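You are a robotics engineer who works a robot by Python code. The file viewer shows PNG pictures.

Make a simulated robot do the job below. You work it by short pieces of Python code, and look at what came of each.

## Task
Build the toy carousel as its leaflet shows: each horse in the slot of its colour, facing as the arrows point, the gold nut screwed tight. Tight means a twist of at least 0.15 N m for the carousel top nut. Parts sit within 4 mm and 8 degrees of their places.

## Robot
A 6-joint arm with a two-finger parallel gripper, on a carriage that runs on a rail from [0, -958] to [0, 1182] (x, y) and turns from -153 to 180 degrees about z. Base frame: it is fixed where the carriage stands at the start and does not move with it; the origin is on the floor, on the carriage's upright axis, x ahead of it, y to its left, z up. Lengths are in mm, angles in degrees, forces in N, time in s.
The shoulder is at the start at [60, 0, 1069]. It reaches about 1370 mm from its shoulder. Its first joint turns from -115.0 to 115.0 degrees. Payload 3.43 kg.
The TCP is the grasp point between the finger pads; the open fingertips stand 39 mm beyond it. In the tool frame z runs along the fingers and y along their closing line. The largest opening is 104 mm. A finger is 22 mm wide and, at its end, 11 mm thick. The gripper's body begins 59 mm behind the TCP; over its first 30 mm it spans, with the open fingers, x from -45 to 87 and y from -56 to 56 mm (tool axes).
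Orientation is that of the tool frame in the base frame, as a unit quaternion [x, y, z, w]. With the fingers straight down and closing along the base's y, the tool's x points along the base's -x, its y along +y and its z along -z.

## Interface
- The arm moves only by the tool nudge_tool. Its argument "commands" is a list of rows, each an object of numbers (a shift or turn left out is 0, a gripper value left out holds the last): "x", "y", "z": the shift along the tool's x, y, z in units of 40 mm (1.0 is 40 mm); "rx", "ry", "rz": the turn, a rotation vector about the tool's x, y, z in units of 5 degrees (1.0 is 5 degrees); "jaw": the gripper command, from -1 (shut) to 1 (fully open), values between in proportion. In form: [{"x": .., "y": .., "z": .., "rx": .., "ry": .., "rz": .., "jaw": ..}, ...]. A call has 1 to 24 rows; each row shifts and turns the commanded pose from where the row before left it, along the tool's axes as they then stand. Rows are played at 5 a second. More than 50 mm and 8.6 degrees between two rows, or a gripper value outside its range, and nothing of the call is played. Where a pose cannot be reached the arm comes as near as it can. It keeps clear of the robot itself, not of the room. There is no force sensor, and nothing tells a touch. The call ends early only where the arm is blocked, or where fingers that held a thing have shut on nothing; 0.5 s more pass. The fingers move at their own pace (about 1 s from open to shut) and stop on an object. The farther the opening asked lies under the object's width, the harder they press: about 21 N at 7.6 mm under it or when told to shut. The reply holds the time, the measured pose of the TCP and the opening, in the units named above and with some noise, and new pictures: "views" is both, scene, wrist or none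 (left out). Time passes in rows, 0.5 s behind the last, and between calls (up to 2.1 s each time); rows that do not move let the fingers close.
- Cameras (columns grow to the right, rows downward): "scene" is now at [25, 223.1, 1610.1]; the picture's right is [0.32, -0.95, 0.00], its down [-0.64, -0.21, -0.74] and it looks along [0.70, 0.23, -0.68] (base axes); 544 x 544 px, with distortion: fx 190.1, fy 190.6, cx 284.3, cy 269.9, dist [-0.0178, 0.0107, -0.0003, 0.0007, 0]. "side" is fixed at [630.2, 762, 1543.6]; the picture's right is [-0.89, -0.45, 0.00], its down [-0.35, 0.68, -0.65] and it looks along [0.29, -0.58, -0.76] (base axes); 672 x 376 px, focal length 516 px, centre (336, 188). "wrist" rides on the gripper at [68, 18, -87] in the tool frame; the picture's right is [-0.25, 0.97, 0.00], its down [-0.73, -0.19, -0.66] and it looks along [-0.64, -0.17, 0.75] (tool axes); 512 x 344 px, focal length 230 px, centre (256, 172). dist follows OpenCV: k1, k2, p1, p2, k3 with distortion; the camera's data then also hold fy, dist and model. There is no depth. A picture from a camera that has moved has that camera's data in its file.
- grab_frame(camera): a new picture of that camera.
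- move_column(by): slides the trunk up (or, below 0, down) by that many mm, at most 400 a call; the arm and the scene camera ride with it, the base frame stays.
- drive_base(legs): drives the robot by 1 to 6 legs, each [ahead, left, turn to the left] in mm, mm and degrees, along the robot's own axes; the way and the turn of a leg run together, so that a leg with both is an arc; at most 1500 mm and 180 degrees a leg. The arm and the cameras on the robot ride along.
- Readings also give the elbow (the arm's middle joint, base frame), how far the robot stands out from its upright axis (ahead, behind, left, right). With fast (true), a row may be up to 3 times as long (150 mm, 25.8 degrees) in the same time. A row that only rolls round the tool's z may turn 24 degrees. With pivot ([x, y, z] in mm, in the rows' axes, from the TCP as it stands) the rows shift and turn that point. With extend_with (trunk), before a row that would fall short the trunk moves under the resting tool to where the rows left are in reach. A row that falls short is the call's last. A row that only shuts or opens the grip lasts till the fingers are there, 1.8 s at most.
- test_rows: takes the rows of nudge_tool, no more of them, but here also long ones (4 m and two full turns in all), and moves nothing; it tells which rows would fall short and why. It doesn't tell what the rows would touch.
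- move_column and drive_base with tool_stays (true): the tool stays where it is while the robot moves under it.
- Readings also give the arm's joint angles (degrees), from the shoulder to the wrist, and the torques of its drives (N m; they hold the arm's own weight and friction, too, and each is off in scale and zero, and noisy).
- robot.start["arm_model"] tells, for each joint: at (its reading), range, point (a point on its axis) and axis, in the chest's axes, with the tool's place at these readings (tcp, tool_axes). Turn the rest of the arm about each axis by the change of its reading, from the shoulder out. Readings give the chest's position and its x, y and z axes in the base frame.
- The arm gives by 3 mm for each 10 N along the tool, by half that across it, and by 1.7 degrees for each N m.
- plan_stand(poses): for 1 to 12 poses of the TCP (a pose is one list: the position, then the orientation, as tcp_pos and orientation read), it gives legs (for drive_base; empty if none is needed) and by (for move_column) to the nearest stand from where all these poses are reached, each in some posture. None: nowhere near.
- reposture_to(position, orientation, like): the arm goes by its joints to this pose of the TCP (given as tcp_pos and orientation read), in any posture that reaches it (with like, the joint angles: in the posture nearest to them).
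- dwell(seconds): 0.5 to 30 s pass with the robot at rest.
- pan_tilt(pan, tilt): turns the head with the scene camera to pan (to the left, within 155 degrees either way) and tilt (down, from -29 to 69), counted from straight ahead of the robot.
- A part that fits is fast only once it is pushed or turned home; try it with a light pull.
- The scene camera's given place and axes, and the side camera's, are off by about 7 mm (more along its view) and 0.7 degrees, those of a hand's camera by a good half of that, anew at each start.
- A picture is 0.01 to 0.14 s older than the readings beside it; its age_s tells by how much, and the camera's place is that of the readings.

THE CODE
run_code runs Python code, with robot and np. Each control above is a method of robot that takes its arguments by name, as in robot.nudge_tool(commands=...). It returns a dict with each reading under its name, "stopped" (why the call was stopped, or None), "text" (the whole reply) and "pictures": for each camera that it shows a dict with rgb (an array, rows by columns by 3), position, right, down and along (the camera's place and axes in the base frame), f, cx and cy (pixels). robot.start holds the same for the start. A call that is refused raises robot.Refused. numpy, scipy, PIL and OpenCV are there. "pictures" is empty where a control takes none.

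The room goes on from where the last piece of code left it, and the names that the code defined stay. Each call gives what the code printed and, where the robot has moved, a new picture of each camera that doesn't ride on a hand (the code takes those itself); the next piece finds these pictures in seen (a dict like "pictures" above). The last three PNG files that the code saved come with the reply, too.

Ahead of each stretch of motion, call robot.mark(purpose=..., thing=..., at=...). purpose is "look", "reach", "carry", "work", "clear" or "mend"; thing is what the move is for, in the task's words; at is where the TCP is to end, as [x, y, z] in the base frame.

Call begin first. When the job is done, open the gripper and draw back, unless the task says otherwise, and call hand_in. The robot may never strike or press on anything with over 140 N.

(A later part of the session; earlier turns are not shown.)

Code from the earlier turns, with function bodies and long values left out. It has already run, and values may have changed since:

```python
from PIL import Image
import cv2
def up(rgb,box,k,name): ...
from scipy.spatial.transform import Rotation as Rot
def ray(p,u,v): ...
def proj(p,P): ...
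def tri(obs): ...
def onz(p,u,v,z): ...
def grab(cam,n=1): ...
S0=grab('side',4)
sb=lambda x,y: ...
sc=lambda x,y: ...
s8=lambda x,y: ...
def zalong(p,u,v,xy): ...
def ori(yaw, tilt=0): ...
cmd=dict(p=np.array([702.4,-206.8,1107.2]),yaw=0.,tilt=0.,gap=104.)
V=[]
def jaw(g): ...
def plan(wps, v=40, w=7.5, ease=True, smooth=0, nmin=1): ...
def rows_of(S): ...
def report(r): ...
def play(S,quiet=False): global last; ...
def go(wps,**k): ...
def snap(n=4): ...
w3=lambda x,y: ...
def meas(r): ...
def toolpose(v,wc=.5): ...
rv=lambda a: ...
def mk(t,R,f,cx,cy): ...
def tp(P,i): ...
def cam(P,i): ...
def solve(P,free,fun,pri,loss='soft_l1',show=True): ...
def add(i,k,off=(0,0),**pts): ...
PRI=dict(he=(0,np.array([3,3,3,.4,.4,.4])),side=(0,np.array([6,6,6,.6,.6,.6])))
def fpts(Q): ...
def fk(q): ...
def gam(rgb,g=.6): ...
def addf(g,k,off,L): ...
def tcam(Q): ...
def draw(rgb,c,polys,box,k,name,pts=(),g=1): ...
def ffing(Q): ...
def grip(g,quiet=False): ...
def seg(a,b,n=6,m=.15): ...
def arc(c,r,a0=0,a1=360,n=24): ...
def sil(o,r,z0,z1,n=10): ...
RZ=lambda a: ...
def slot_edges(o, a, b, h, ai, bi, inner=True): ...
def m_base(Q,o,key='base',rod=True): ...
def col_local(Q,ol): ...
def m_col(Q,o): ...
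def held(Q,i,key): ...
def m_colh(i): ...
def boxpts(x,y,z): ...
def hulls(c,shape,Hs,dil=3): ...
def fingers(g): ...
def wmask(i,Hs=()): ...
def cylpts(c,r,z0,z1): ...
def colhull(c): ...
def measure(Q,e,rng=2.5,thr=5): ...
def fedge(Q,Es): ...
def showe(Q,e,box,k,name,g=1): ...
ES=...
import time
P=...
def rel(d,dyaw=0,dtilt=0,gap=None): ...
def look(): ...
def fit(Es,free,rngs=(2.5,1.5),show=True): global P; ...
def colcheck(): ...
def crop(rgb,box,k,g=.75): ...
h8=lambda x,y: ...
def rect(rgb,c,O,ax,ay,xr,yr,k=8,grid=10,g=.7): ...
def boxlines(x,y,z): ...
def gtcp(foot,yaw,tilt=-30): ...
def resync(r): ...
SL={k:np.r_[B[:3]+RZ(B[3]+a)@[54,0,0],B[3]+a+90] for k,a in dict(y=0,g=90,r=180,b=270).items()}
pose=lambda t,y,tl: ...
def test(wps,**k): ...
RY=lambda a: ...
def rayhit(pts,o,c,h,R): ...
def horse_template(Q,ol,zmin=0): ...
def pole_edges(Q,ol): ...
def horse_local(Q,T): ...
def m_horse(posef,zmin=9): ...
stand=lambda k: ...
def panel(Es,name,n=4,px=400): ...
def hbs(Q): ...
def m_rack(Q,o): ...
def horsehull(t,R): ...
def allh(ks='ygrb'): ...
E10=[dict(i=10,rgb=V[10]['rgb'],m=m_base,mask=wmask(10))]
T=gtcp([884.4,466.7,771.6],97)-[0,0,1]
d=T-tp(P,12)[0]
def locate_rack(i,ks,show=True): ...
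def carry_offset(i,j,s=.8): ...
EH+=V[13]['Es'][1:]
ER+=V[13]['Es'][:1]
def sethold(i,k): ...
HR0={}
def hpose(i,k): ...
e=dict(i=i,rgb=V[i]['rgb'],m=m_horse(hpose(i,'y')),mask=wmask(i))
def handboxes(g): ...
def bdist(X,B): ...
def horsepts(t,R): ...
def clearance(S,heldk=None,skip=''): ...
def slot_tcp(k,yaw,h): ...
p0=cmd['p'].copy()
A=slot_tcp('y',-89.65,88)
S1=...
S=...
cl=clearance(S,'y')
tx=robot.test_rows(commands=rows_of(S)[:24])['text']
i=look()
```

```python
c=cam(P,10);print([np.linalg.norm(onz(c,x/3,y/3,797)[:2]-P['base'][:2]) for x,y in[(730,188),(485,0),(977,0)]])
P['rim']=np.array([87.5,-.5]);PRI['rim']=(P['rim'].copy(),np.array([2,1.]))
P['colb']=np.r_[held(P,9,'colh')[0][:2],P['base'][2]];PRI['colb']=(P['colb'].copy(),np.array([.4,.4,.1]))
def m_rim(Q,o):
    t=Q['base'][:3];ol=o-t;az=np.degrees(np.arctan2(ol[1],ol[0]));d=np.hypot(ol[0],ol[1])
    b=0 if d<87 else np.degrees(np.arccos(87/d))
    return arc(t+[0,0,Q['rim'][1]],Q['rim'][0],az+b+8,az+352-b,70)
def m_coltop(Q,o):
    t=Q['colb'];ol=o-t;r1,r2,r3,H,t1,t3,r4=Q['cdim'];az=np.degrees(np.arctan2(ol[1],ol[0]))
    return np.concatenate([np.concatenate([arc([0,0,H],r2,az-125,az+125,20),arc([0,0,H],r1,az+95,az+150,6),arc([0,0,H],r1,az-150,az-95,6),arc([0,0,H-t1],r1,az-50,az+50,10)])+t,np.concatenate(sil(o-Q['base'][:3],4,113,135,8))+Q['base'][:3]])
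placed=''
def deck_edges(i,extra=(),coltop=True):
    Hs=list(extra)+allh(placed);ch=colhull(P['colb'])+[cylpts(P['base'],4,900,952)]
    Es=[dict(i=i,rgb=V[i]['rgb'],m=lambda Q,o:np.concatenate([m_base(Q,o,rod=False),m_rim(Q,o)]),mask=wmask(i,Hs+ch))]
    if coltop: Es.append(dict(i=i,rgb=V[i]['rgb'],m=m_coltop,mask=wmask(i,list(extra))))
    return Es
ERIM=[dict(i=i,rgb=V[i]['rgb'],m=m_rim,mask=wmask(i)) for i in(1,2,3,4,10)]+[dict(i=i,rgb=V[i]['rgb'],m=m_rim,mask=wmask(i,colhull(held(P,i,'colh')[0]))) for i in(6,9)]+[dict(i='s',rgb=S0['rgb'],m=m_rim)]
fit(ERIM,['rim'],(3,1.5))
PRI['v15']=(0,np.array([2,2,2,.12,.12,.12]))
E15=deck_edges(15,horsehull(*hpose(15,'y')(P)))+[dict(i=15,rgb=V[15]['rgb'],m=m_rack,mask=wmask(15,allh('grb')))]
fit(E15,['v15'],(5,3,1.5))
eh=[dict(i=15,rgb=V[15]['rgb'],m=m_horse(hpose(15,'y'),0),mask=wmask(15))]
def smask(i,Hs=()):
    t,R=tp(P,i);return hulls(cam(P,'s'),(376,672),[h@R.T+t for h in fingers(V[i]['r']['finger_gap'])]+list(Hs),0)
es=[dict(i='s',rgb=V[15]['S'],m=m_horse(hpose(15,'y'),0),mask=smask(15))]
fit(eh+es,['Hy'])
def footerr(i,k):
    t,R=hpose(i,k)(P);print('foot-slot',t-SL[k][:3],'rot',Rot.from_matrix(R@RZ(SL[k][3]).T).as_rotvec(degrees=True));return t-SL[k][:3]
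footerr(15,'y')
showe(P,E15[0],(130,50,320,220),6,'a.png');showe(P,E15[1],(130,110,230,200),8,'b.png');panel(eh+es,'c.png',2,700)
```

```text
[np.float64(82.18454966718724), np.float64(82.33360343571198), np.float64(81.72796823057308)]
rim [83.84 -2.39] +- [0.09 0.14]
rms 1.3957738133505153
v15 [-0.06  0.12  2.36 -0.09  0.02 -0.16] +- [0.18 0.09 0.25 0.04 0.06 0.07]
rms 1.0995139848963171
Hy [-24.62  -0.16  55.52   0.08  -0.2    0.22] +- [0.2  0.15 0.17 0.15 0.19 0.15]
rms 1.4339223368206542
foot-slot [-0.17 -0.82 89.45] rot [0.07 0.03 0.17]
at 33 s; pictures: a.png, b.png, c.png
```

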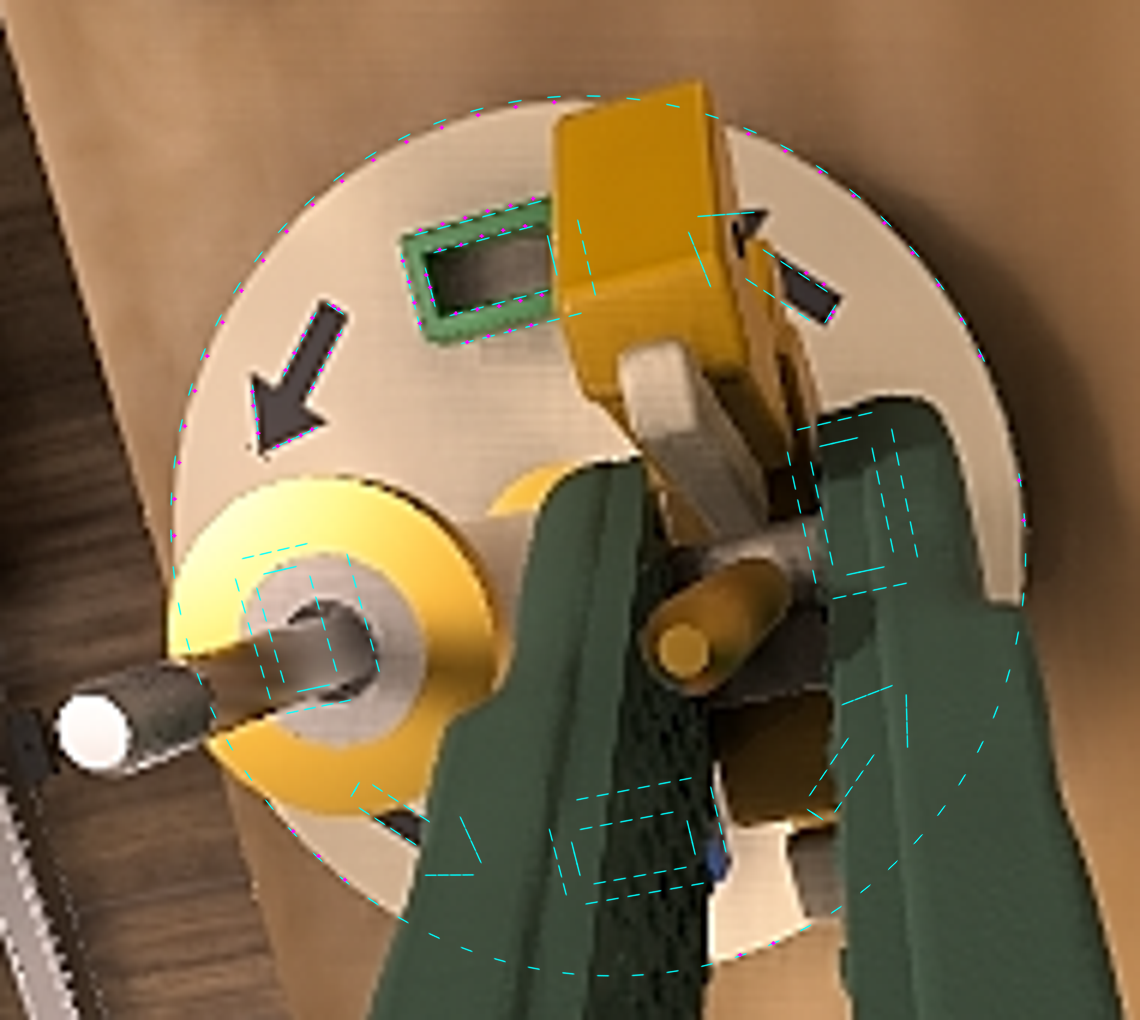

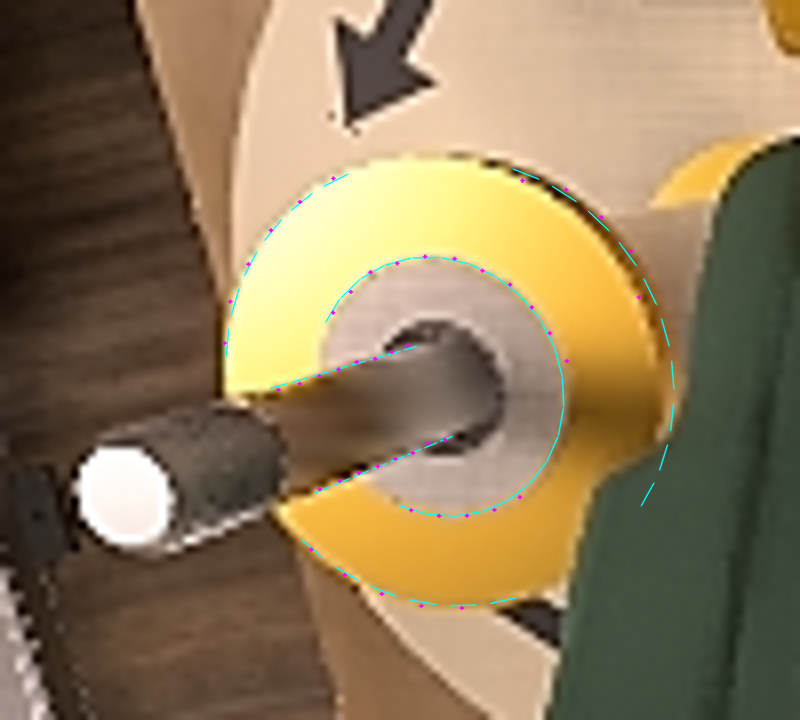

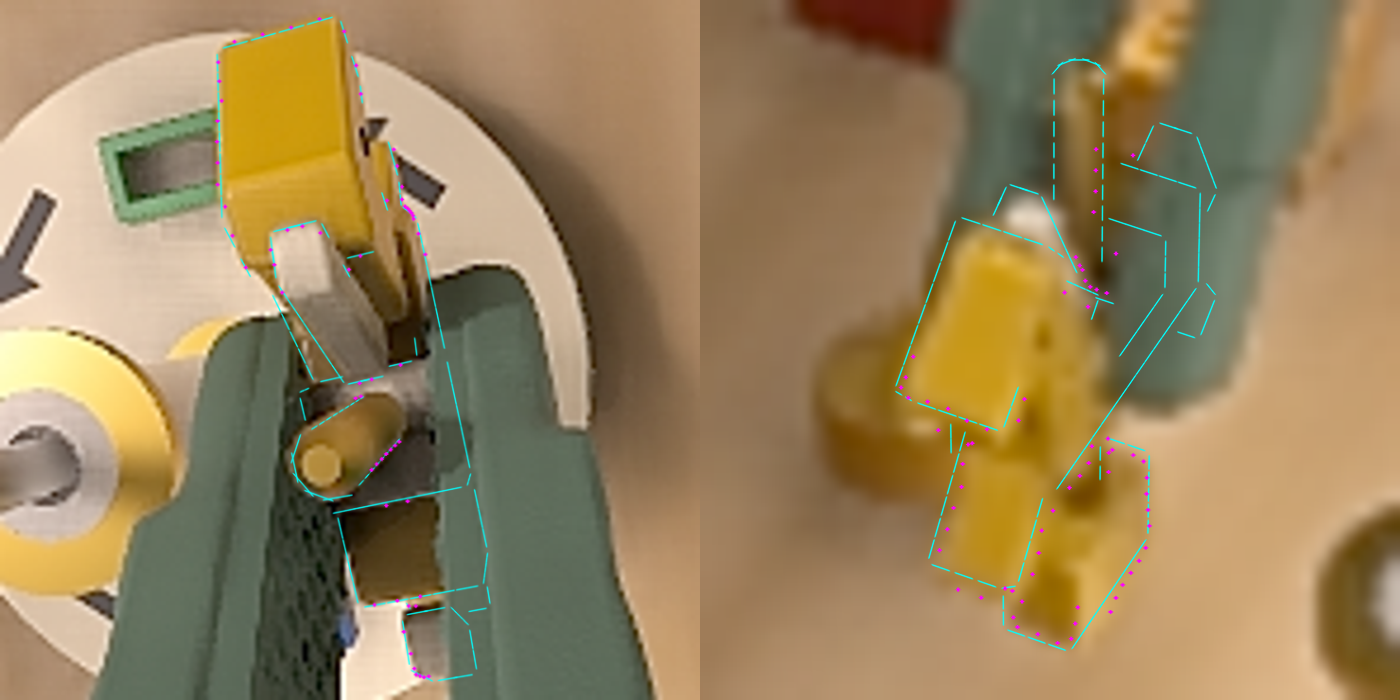

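```python
P['rim']=np.array([82,-.3]);PRI['rim']=(P['rim'].copy(),np.array([1,.5]))
fit(ERIM,['rim'],(2,1.5))
P['v15']=np.zeros(6);fit(E15,['v15'],(3,2,1.5));P['Hy']=PRI['Hy'][0].copy();fit(eh,['Hy']);footerr(15,'y')
ALL=[e for e in ES[:13]]+ERIM+ER+E10+EH+E15+V[9]['Es'][:1]+eh+es+[dict(i='s',rgb=V[15]['S'],m=m_coltop)]
vs=['v%d'%i for i in(0,1,2,3,4,6,9,10,12,13,15)]
for k in vs: PRI[k]=(0,np.array([.6,.6,.6,.08,.08,.08]))
t0=time.time()
for e in ALL: measure(P,e,1.5)
P=solve(P,['he','pad','zt','side','base','slot','col','cdim','rim','colb','rack','hy','hg','hr','hb','Hy']+vs,lambda Q:np.r_[ffing(Q),fedge(Q,ALL)],PRI)
print(time.time()-t0)
def slots():
    B=P['base'];SL.update({k:np.r_[B[:3]+RZ(B[3]+a)@[P['slot'][0],0,0],B[3]+a+90] for k,a in dict(y=0,g=90,r=180,b=270).items()})
slots();footerr(15,'y');panel(eh+es,'c.png',2,700)
```

```text
rim [82.41 -0.99] +- [0.06 0.1 ]
rms 0.4978574000126277
v15 [-1.06 -0.15  0.57  0.07 -0.01 -0.24] +- [0.15 0.09 0.24 0.04 0.05 0.06]
rms 0.6308436987507776
Hy [-24.25   0.11  55.38  -0.14  -0.44   0.07] +- [0.21 0.17 0.19 0.15 0.2  0.16]
rms 1.117279799181598
foot-slot [-0.86 -0.67 87.98] rot [ 0.47 -0.22 -0.06]
he [-0.76 -0.6   1.74  0.21  0.01  0.05] +- [0.23 0.12 0.29 0.03 0.03 0.05]
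pad [10.52 69.67  1.18] +- [0.08 0.31 0.16]
zt [37.74 34.64 32.68 30.39] +- [0.51 0.52 0.52 0.52]
side [-2.56  4.7  -5.16  0.   -0.59  0.09] +- [0.81 0.79 0.82 0.06 0.05 0.05]
base [859.95 187.75 797.08   0.44] +- [0.19 0.21 0.23 0.06]
slot [53.89 15.21  9.22 10.29 11.55  5.51] +- [0.03 0.04 0.03 0.08 0.04 0.03]
col [1001.77  161.45  763.5 ] +- [0.21 0.25 0.25]
cdim [ 18.95  10.97  19.22 110.95   4.88   4.41  12.08] +- [0.06 0.03 0.09 0.25 0.18 0.34 0.05]
rim [82.49 -1.08] +- [0.06 0.12]
colb [859.91 187.79 797.09] +- [0.21 0.21 0.1 ]
rack [850.19 414.7  771.23   7.04  64.78  84.69   7.7 ] +- [0.26 0.24 0.28 0.07 0.08 0.12 0.35]
hy [883.76 467.25 771.74 -83.01] +- [0.27 0.25 0.23 0.08]
hg [816.4  362.33 771.37  97.  ] +- [0.22 0.24 0.22 0.13]
hr [895.6  371.85 771.83  97.09] +- [0.23 0.24 0.23 0.13]
hb [804.61 457.45 771.36 -83.  ] +- [0.27 0.25 0.22 0.09]
Hy [-24.07   0.16  55.08  -0.15  -0.4    0.22] +- [0.28 0.16 0.32 0.14 0.19 0.15]
v0 [ 0.5   0.24 -0.15  0.01 -0.03 -0.04] +- [0.47 0.46 0.49 0.06 0.06 0.05]
v1 [ 0.4   0.46 -0.12 -0.02  0.02  0.08] +- [0.34 0.27 0.32 0.05 0.05 0.03]
v2 [ 0.39  0.27 -0.51  0.07  0.03  0.04] +- [0.29 0.26 0.25 0.05 0.05 0.04]
v3 [ 0.21  0.86 -0.04  0.04 -0.15  0.05] +- [0.21 0.23 0.24 0.04 0.04 0.03]
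v4 [-0.17 -0.02  0.02 -0.04 -0.05  0.04] +- [0.2  0.23 0.22 0.04 0.04 0.03]
v6 [ 0.    0.79  1.19  0.07 -0.02 -0.02] +- [0.32 0.37 0.33 0.07 0.06 0.06]
v9 [-0.63  0.27 -0.1   0.04  0.06 -0.07] +- [0.22 0.24 0.22 0.07 0.07 0.05]
v10 [-0.05 -0.89  1.34  0.09  0.03  0.02] +- [0.26 0.26 0.28 0.06 0.06 0.04]
v12 [ 0.7  -1.49 -0.18 -0.08 -0.02  0.03] +- [0.28 0.25 0.24 0.06 0.05 0.04]
v13 [ 0.4  -1.58 -0.4  -0.14  0.03  0.  ] +- [0.28 0.25 0.23 0.05 0.05 0.04]
v15 [-1.07  0.27  0.77  0.04  0.02 -0.15] +- [0.25 0.38 0.27 0.05 0.06 0.06]
rms 0.8864073001089885
19.356654167175293
foot-slot [-0.69 -0.78 88.57] rot [ 0.4  -0.2   0.11]
at 33 s; pictures: c.png
```

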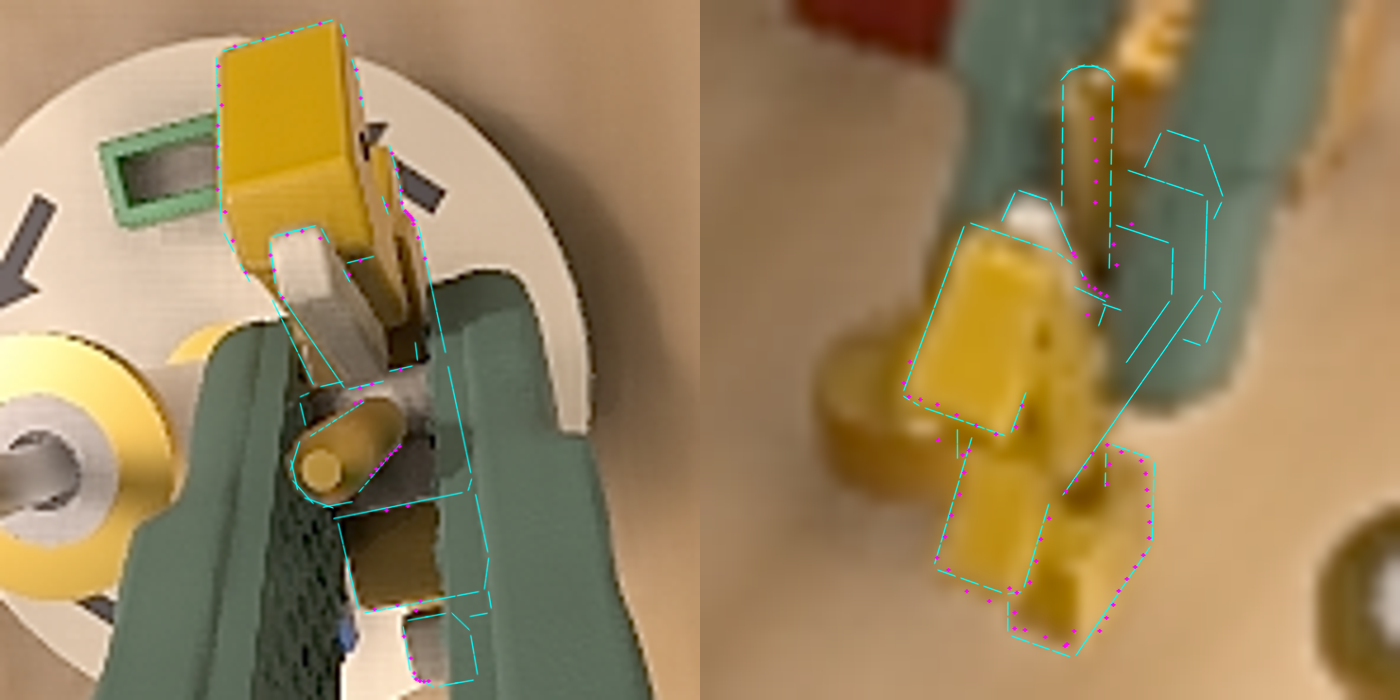

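```python
def hcheck(k,big=False,refit=True):
    i=look()
    if big: PRI['v%d'%i]=(0,np.array([1.5,1.5,1.5,.1,.1,.1]))
    else: carry_offset(i,i-1,.6)
    Es=deck_edges(i,horsehull(*hpose(i,k)(P)))
    fit(Es,['v%d'%i],(4,2.5,1.5) if big else (2.5,1.5))
    eh=[dict(i=i,rgb=V[i]['rgb'],m=m_horse(hpose(i,k),0),mask=wmask(i))]
    if refit: fit(eh,['H'+k])
    else: measure(P,eh[0])
    es=dict(i='s',rgb=V[i]['S'],m=m_horse(hpose(i,k),0),mask=smask(i));measure(P,es)
    V[i]['Es']=Es;V[i]['eh']=eh
    showe(P,Es[0],(0,0,512,344),2,'a.png');panel(eh+[es],'b.png',2,600)
    u=proj(cam(P,'s'),SL[k][:3]+[0,0,30])[0].astype(int);Image.fromarray(crop(V[i]['S'],(u[0]-35,u[1]-35,u[0]+35,u[1]+35),10,.85)).save('c.png')
    return footerr(i,k)
S=plan([rel([.3,.6,-74.5]),rel([.3,.6,-90])]);print(clearance(S,'y'))
go([rel([.3,.6,-74.5])],v=25)
er=hcheck('y')
```

```text
{'rod': 10.4, 'col': 6.6, 'g': 131.9, 'r': 111.7, 'b': 215.2}
t 34.0 tcp [912.9, 182.3, 869.8] err [-1.35  0.74 -0.86] rot [ 0.08 -0.12 -0.21] gap 13.8 stop None
   q [18.0, 56.5, 0.0, 89.4, 37.9, 51.0, 43.2] tau [-5.37, -53.38, -0.55, -10.1, -0.27, 0.1, -0.53] chest [0.4, 350.8, 1068.5]
view 16
v16 [ 0.6   0.11  0.72  0.02 -0.   -0.06] +- [0.07 0.06 0.08 0.02 0.03 0.06]
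rms 1.0155396098902036
Hy [-24.27  -0.04  54.97  -0.02  -0.19  -0.12] +- [0.23 0.16 0.2  0.15 0.21 0.16]
rms 0.9958997033796979
foot-slot [-0.34  0.79 13.71] rot [ 0.16 -0.02 -0.56]
at 34 s; pictures: scene, side, a.png, b.png, c.png
```

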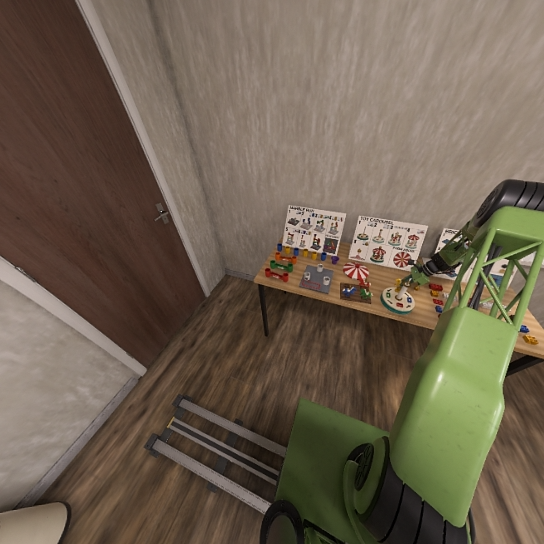

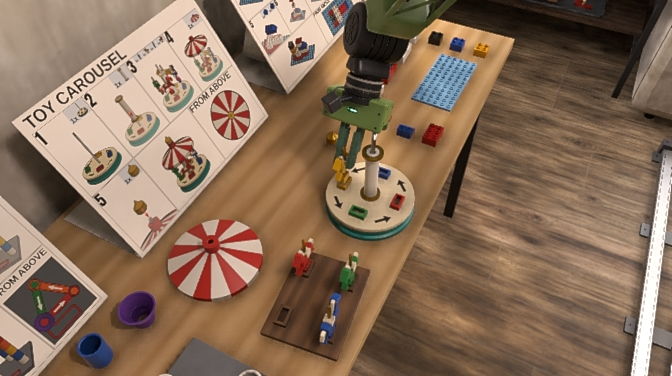

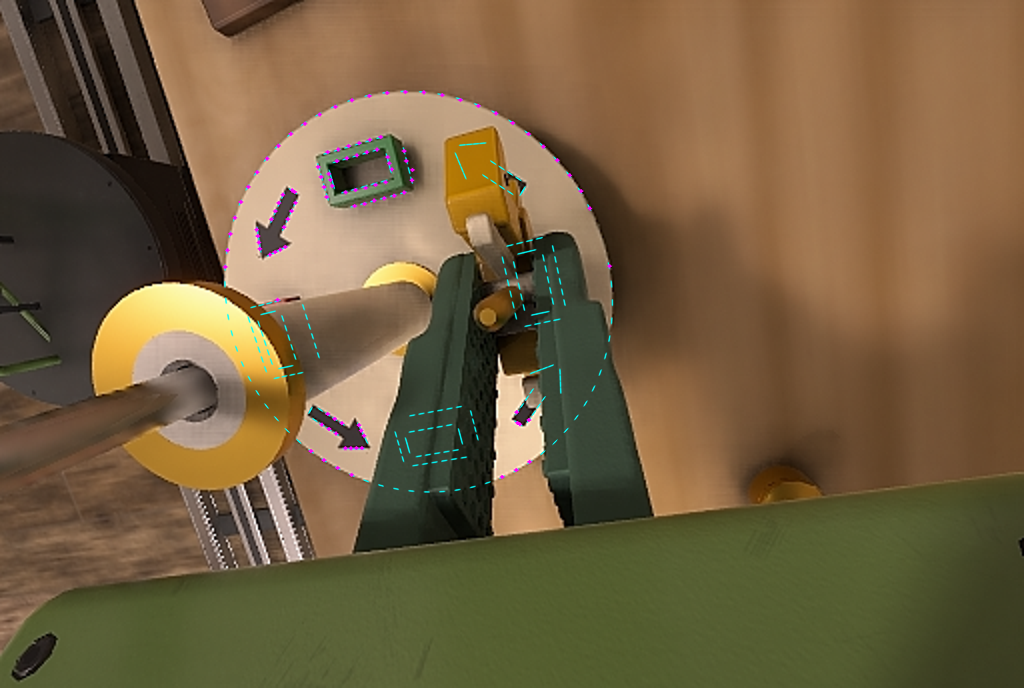

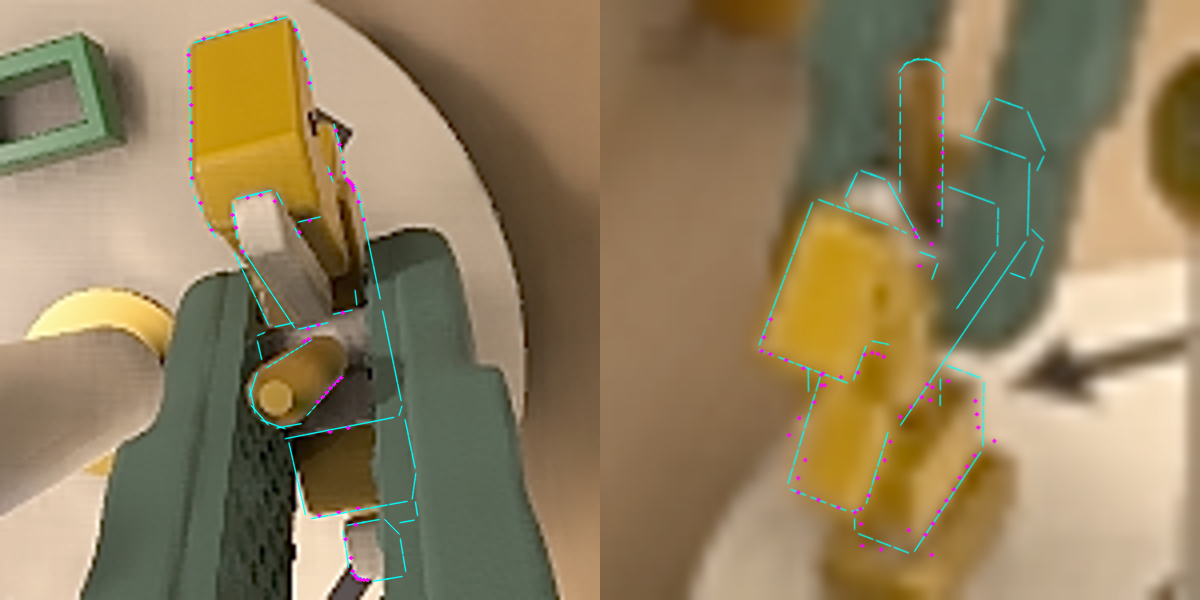

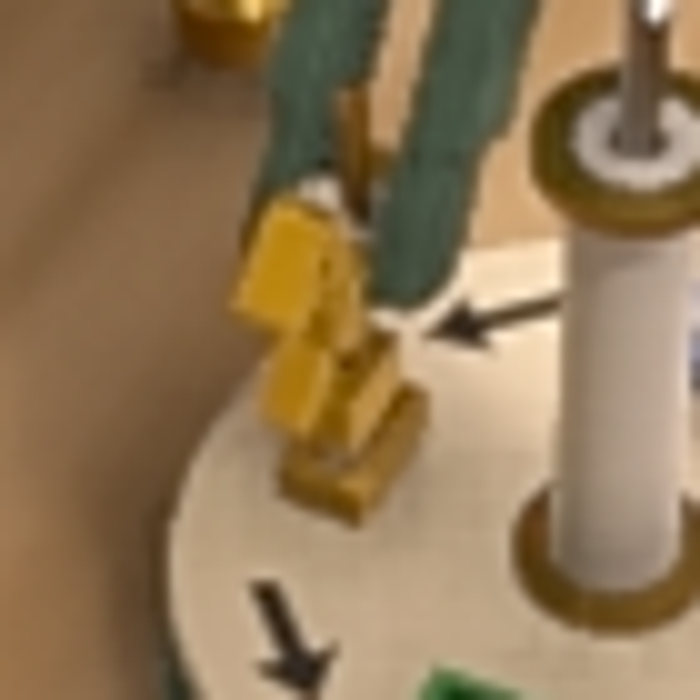

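```python
robot.mark(purpose='work',thing='yellow horse',at=slot_tcp('y',-89.65,0).tolist())
go([rel([.3,-.7,-2],.3),rel([.3,-.7,-16.5],.3)],v=[2.2,3.7],ease=False)
er=hcheck('y')
```

```text
t 35.1 tcp [914.5, 181.5, 855.1] err [-0.05  0.64  0.94] rot [ 0.08 -0.09 -0.  ] gap 13.8 stop None
   q [18.0, 57.6, 0.0, 89.1, 38.0, 50.6, 42.3] tau [-5.37, -51.53, -0.93, -8.96, -0.22, 0.08, -0.91] chest [0.3, 350.8, 1068.5]
view 17
v17 [-0.74  0.04  1.04 -0.06  0.01  0.05] +- [0.06 0.06 0.05 0.02 0.03 0.05]
rms 0.6863761546621152
Hy [-24.4   -0.03  54.85   0.01  -0.02  -0.02] +- [0.23 0.17 0.2  0.16 0.23 0.16]
rms 1.0287342863773365
foot-slot [-0.17 -0.29 -0.63] rot [-0.06  0.07  0.06]
at 35 s; pictures: scene, side, a.png, b.png, c.png
```

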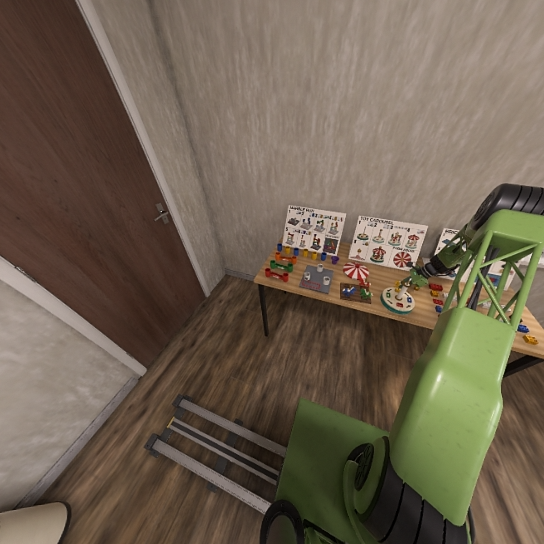

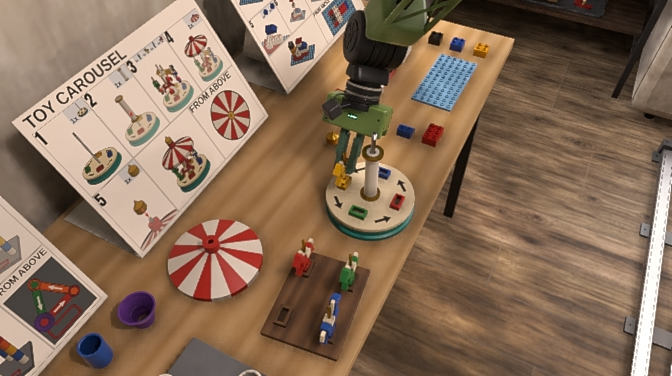

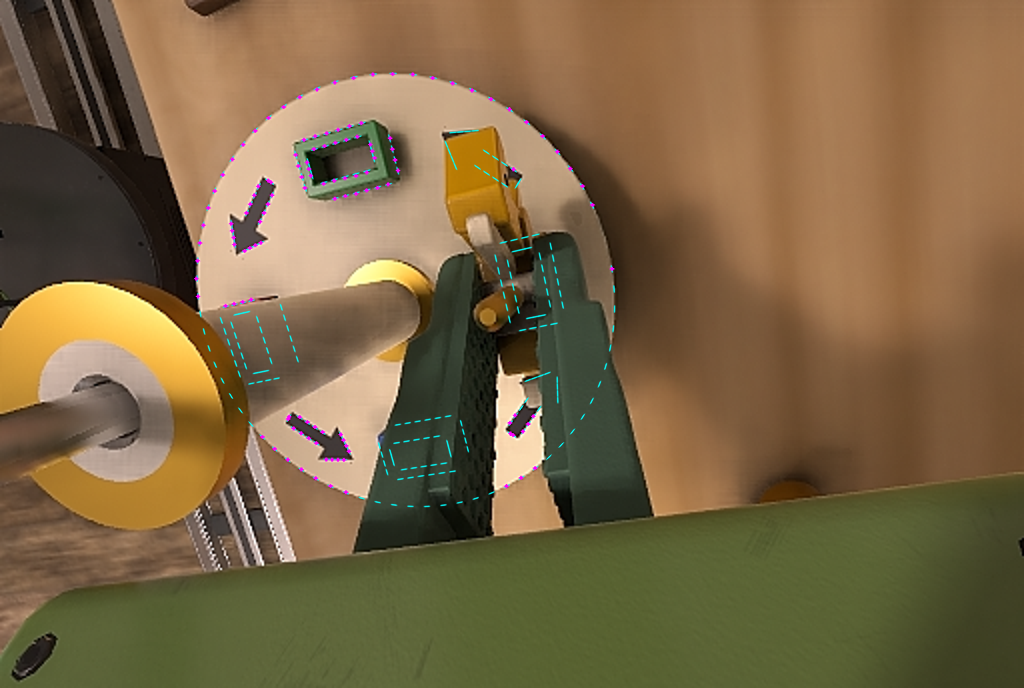

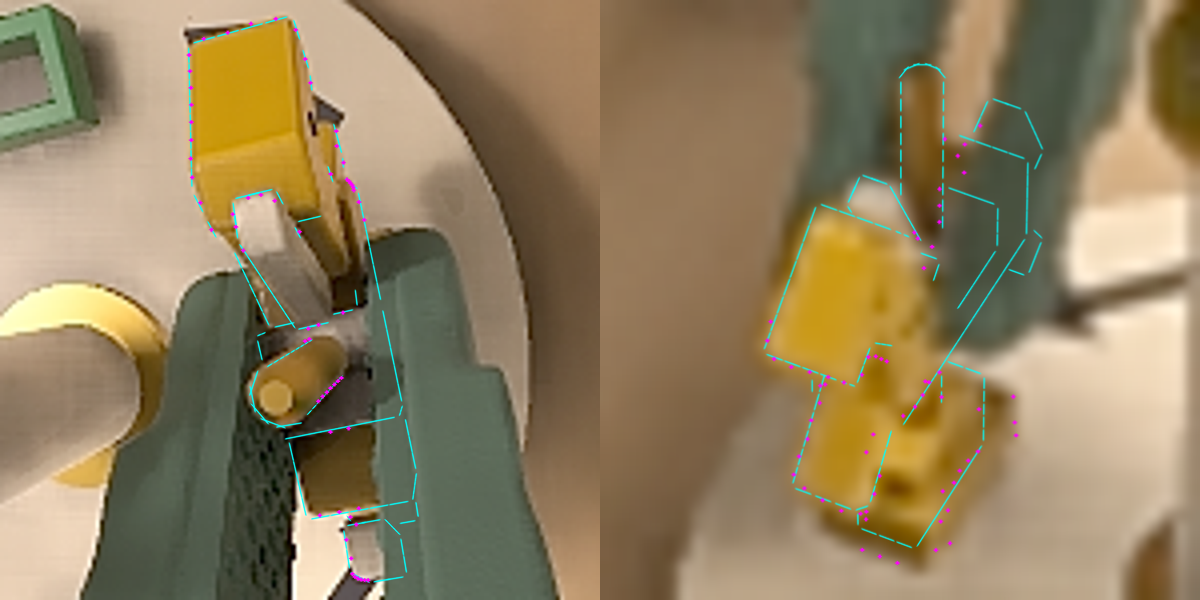

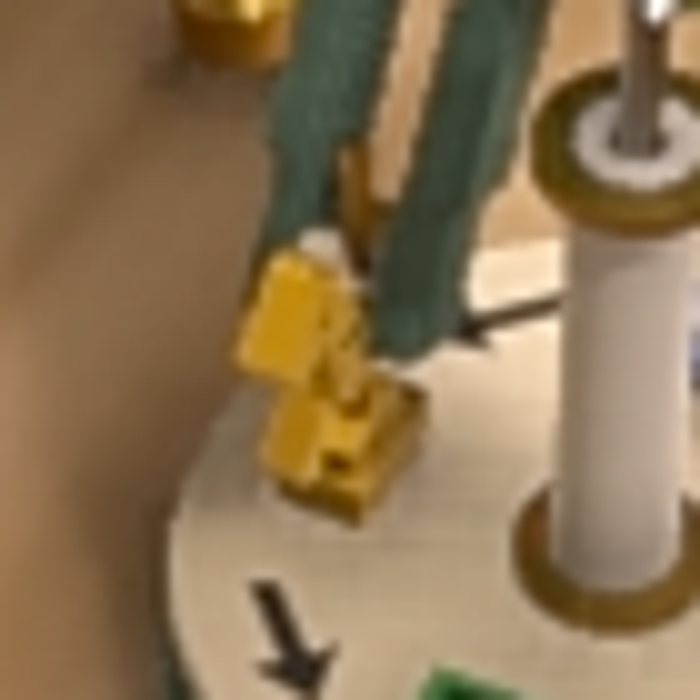

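```python
go([rel([0,0,-3.5])],v=2,ease=False);er=hcheck('y')
go([rel([0,0,7.3])],v=3,ease=False);er=hcheck('y')
```

```text
t 35.7 tcp [914.5, 181.2, 855.0] err [-0.05  0.34  4.34] rot [ 0.25 -0.11  0.08] gap 13.8 stop None
   q [18.1, 57.7, 0.0, 89.0, 38.1, 50.6, 42.1] tau [-4.01, -47.33, -0.46, -7.94, -0.73, -0.96, -0.8] chest [-0.2, 350.9, 1068.6]
view 18
v18 [-0.71  0.09  0.26 -0.01  0.04  0.01] +- [0.06 0.06 0.05 0.02 0.03 0.05]
rms 0.7501584732782336
Hy [-24.46  -0.09  54.83   0.1    0.06   0.02] +- [0.22 0.17 0.2  0.16 0.23 0.16]
rms 0.8990194332043394
foot-slot [-0.14 -0.46 -1.51] rot [0.   0.07 0.11]
t 36.6 tcp [913.6, 179.9, 858.8] err [-0.95 -0.96  0.84] rot [-0.08 -0.29  0.11] gap 13.8 stop None
   q [18.0, 57.3, 0.0, 89.3, 37.9, 50.3, 42.3] tau [-6.0, -53.04, -1.26, -9.19, -0.15, 0.08, -0.8] chest [0.2, 350.8, 1068.4]
view 19
v19 [-0.    1.01 -0.15  0.28 -0.15 -0.1 ] +- [0.07 0.08 0.08 0.03 0.04 0.06]
rms 1.3289026890823996
Hy [-24.34  -0.1   54.87   0.06  -0.06  -0.09] +- [0.22 0.17 0.2  0.16 0.22 0.15]
rms 0.9733372189780974
foot-slot [-0.02 -0.86  1.88] rot [-0.01 -0.25 -0.12]
at 37 s; pictures: scene, side, a.png, b.png, c.png
```

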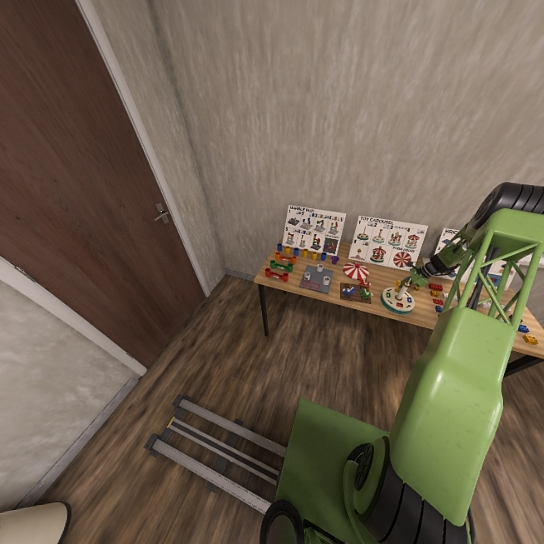

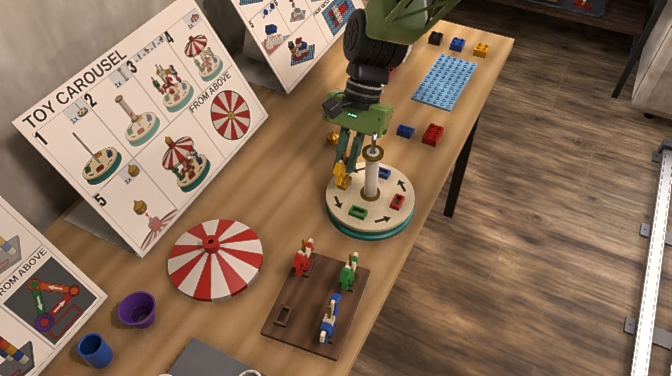

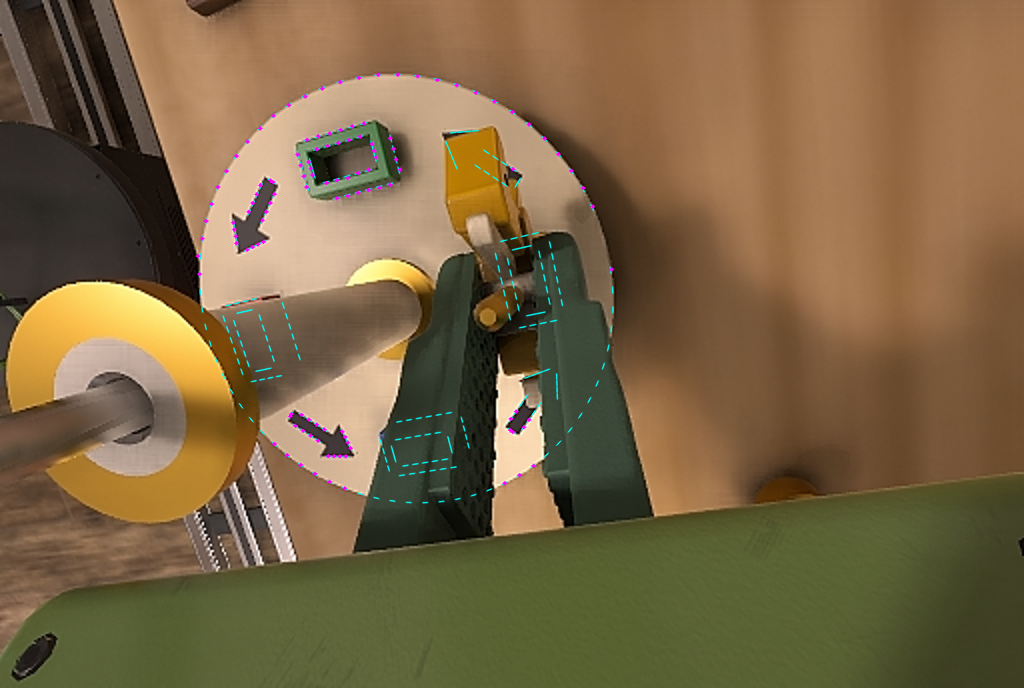

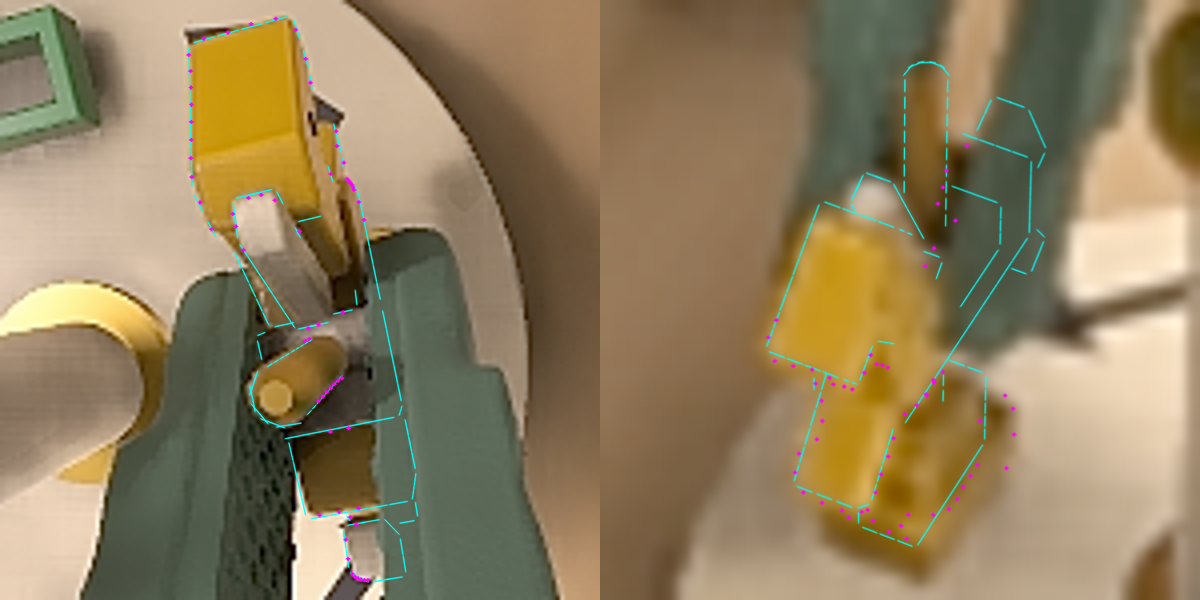

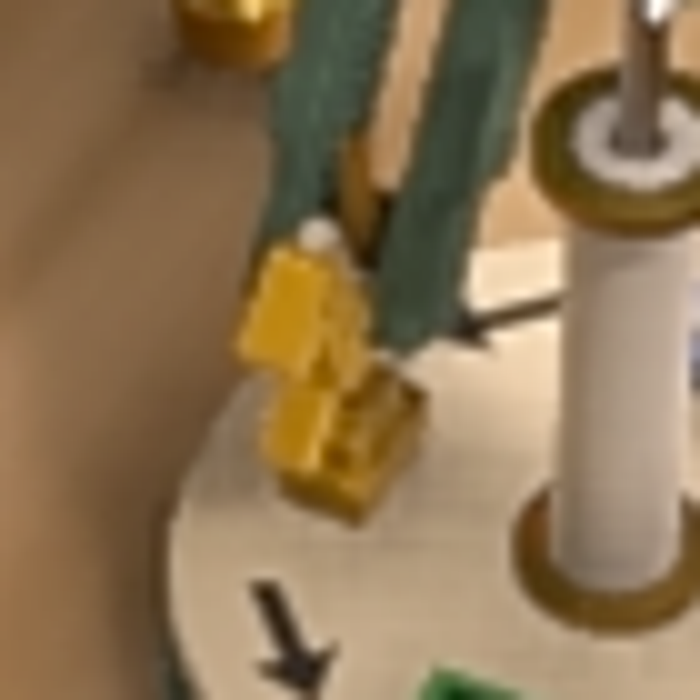

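```python
def shift(a,b,box):
    A=cv2.cvtColor(a[box[1]:box[3],box[0]:box[2]],cv2.COLOR_RGB2GRAY).astype(np.float32);Bm=cv2.cvtColor(b[box[1]:box[3],box[0]:box[2]],cv2.COLOR_RGB2GRAY).astype(np.float32)
    return cv2.findTransformECC(A,Bm,np.eye(2,3,dtype=np.float32),cv2.MOTION_TRANSLATION,(3,100,1e-6),None,1)[1][:,2]
for j in(17,18,19): print(j,shift(V[16]['S'],V[j]['S'],(345,200,420,245)),shift(V[16]['S'],V[j]['S'],(364,142,390,165)))
robot.mark(purpose='work',thing='yellow horse',at=slot_tcp('y',-89.65,0).tolist())
z19=cmd['p'][2]
go([rel([0,0,11])],v=6,ease=False)
go([rel([0,0,-11-10.5])],v=3.6,ease=False);er=hcheck('y')
go([rel([0,0,9.0])],v=3,ease=False);er=hcheck('y')
```

```text
17 [-0.  0.] [-0.    0.01]
18 [-0.01  0.01] [-0.    0.02]
19 [0. 0.] [0.01 0.01]
t 37.4 tcp [914.3, 181.2, 869.5] err [-0.25  0.34  0.54] rot [-0.08 -0.29  0.11] gap 13.8 stop None
   q [18.0, 56.5, 0.0, 89.3, 37.5, 50.9, 42.9] tau [-5.77, -52.46, -2.18, -9.83, -0.13, 0.21, -0.53] chest [0.3, 350.8, 1068.5]
t 38.8 tcp [913.8, 180.1, 854.3] err [-0.75 -0.76  6.84] rot [ 0.31 -0.32 -0.07] gap 13.8 stop None
   q [18.1, 57.7, 0.0, 89.0, 38.3, 50.5, 42.0] tau [-3.87, -41.6, -1.67, -6.58, -1.21, -1.9, -0.67] chest [-0.8, 352.0, 1069.3]
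view 20
v20 [ 0.04  0.99  0.89 -0.06  0.01 -0.11] +- [0.06 0.06 0.05 0.02 0.03 0.06]
rms 0.7362256214877579
Hy [-24.38  -0.17  54.83   0.16   0.02  -0.05] +- [0.22 0.17 0.2  0.15 0.22 0.15]
rms 0.8422584008855426
foot-slot [ 0.02 -0.62 -1.55] rot [ 0.03 -0.03 -0.02]
t 39.7 tcp [913.9, 180.8, 855.0] err [-0.65 -0.06 -1.46] rot [ 0.   -0.32 -0.07] gap 13.8 stop None
   q [18.0, 57.4, 0.0, 89.2, 38.0, 50.3, 42.2] tau [-4.71, -52.74, -1.55, -8.93, -0.44, -0.04, -0.66] chest [-0.5, 351.2, 1068.6]
view 21
v21 [ 0.01  0.56  0.8   0.02 -0.07 -0.07] +- [0.06 0.06 0.05 0.02 0.02 0.05]
rms 0.7265366357772298
Hy [-24.33  -0.09  54.92   0.05  -0.11  -0.13] +- [0.22 0.17 0.2  0.16 0.22 0.15]
rms 0.940198658632563
foot-slot [ 0.15 -0.52 -1.02] rot [-0.1  -0.13 -0.07]
at 40 s; pictures: scene, side, a.png, b.png, c.png
```

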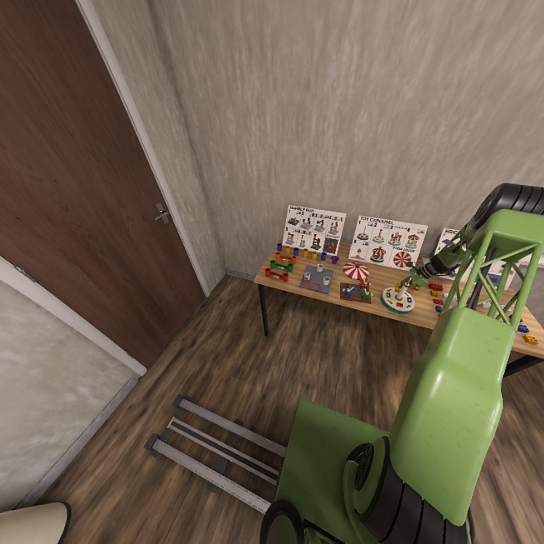

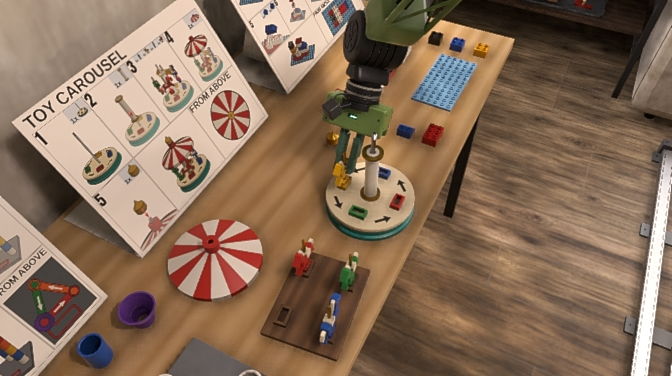

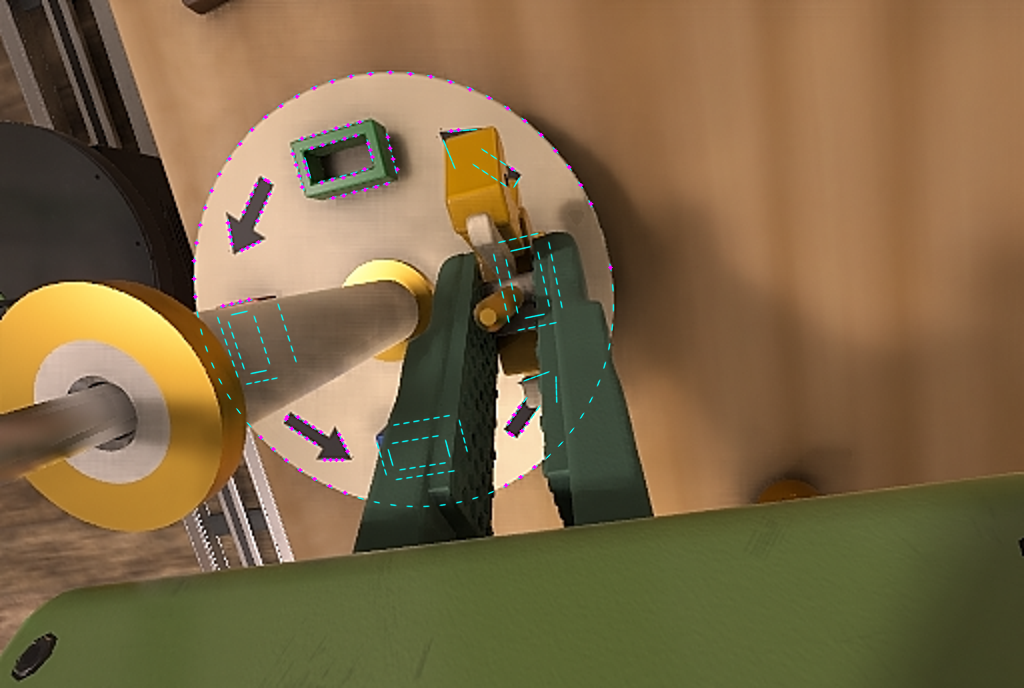

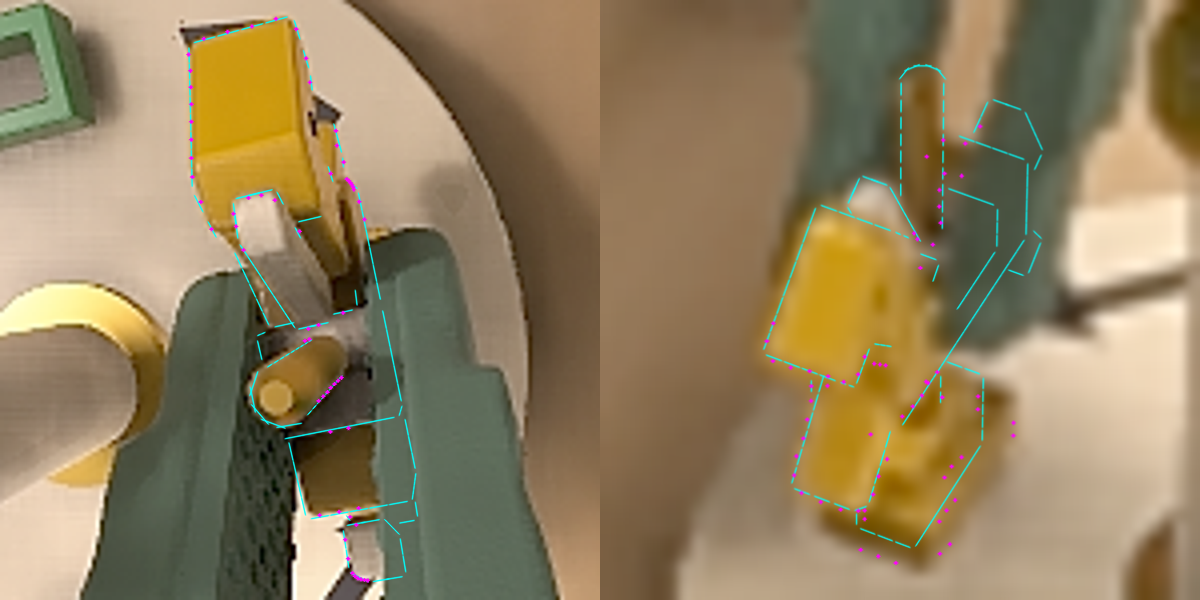

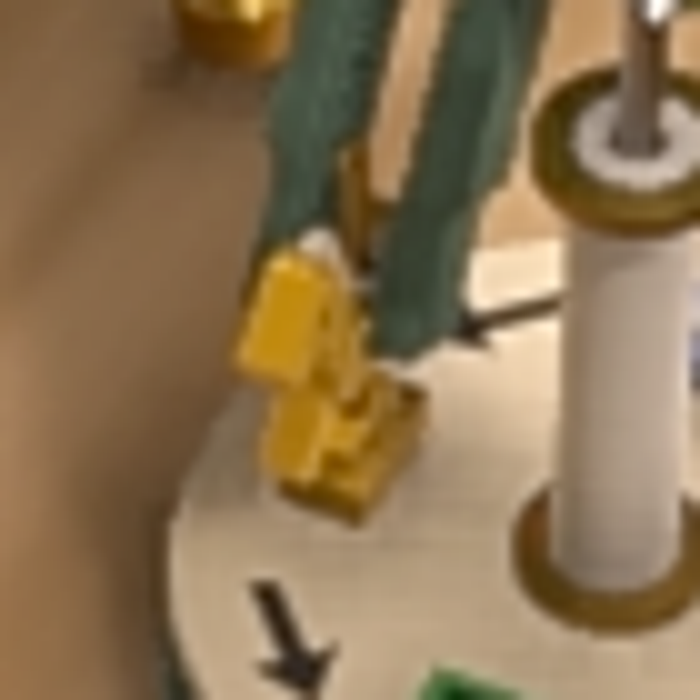

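```python
go([rel([0,0,0.4])],v=3,ease=False);er=hcheck('y')
```

```text
t 40.1 tcp [913.6, 180.4, 856.9] err [-0.95 -0.46  0.04] rot [-0.08 -0.25 -0.04] gap 13.8 stop None
   q [18.0, 57.4, 0.0, 89.2, 37.9, 50.2, 42.3] tau [-5.74, -52.0, -2.0, -8.8, -0.28, 0.16, -0.58] chest [-0.6, 351.2, 1068.8]
view 22
v22 [ 0.27  0.99  0.06  0.08  0.02 -0.03] +- [0.06 0.06 0.06 0.02 0.03 0.06]
rms 0.7348610908944833
Hy [-24.28  -0.1   54.9    0.05  -0.13  -0.17] +- [0.22 0.17 0.2  0.16 0.22 0.15]
rms 1.0245772063414404
foot-slot [ 0.12 -0.52  0.18] rot [-0.15 -0.14 -0.14]
at 40 s; pictures: scene, side, a.png, b.png, c.png
```

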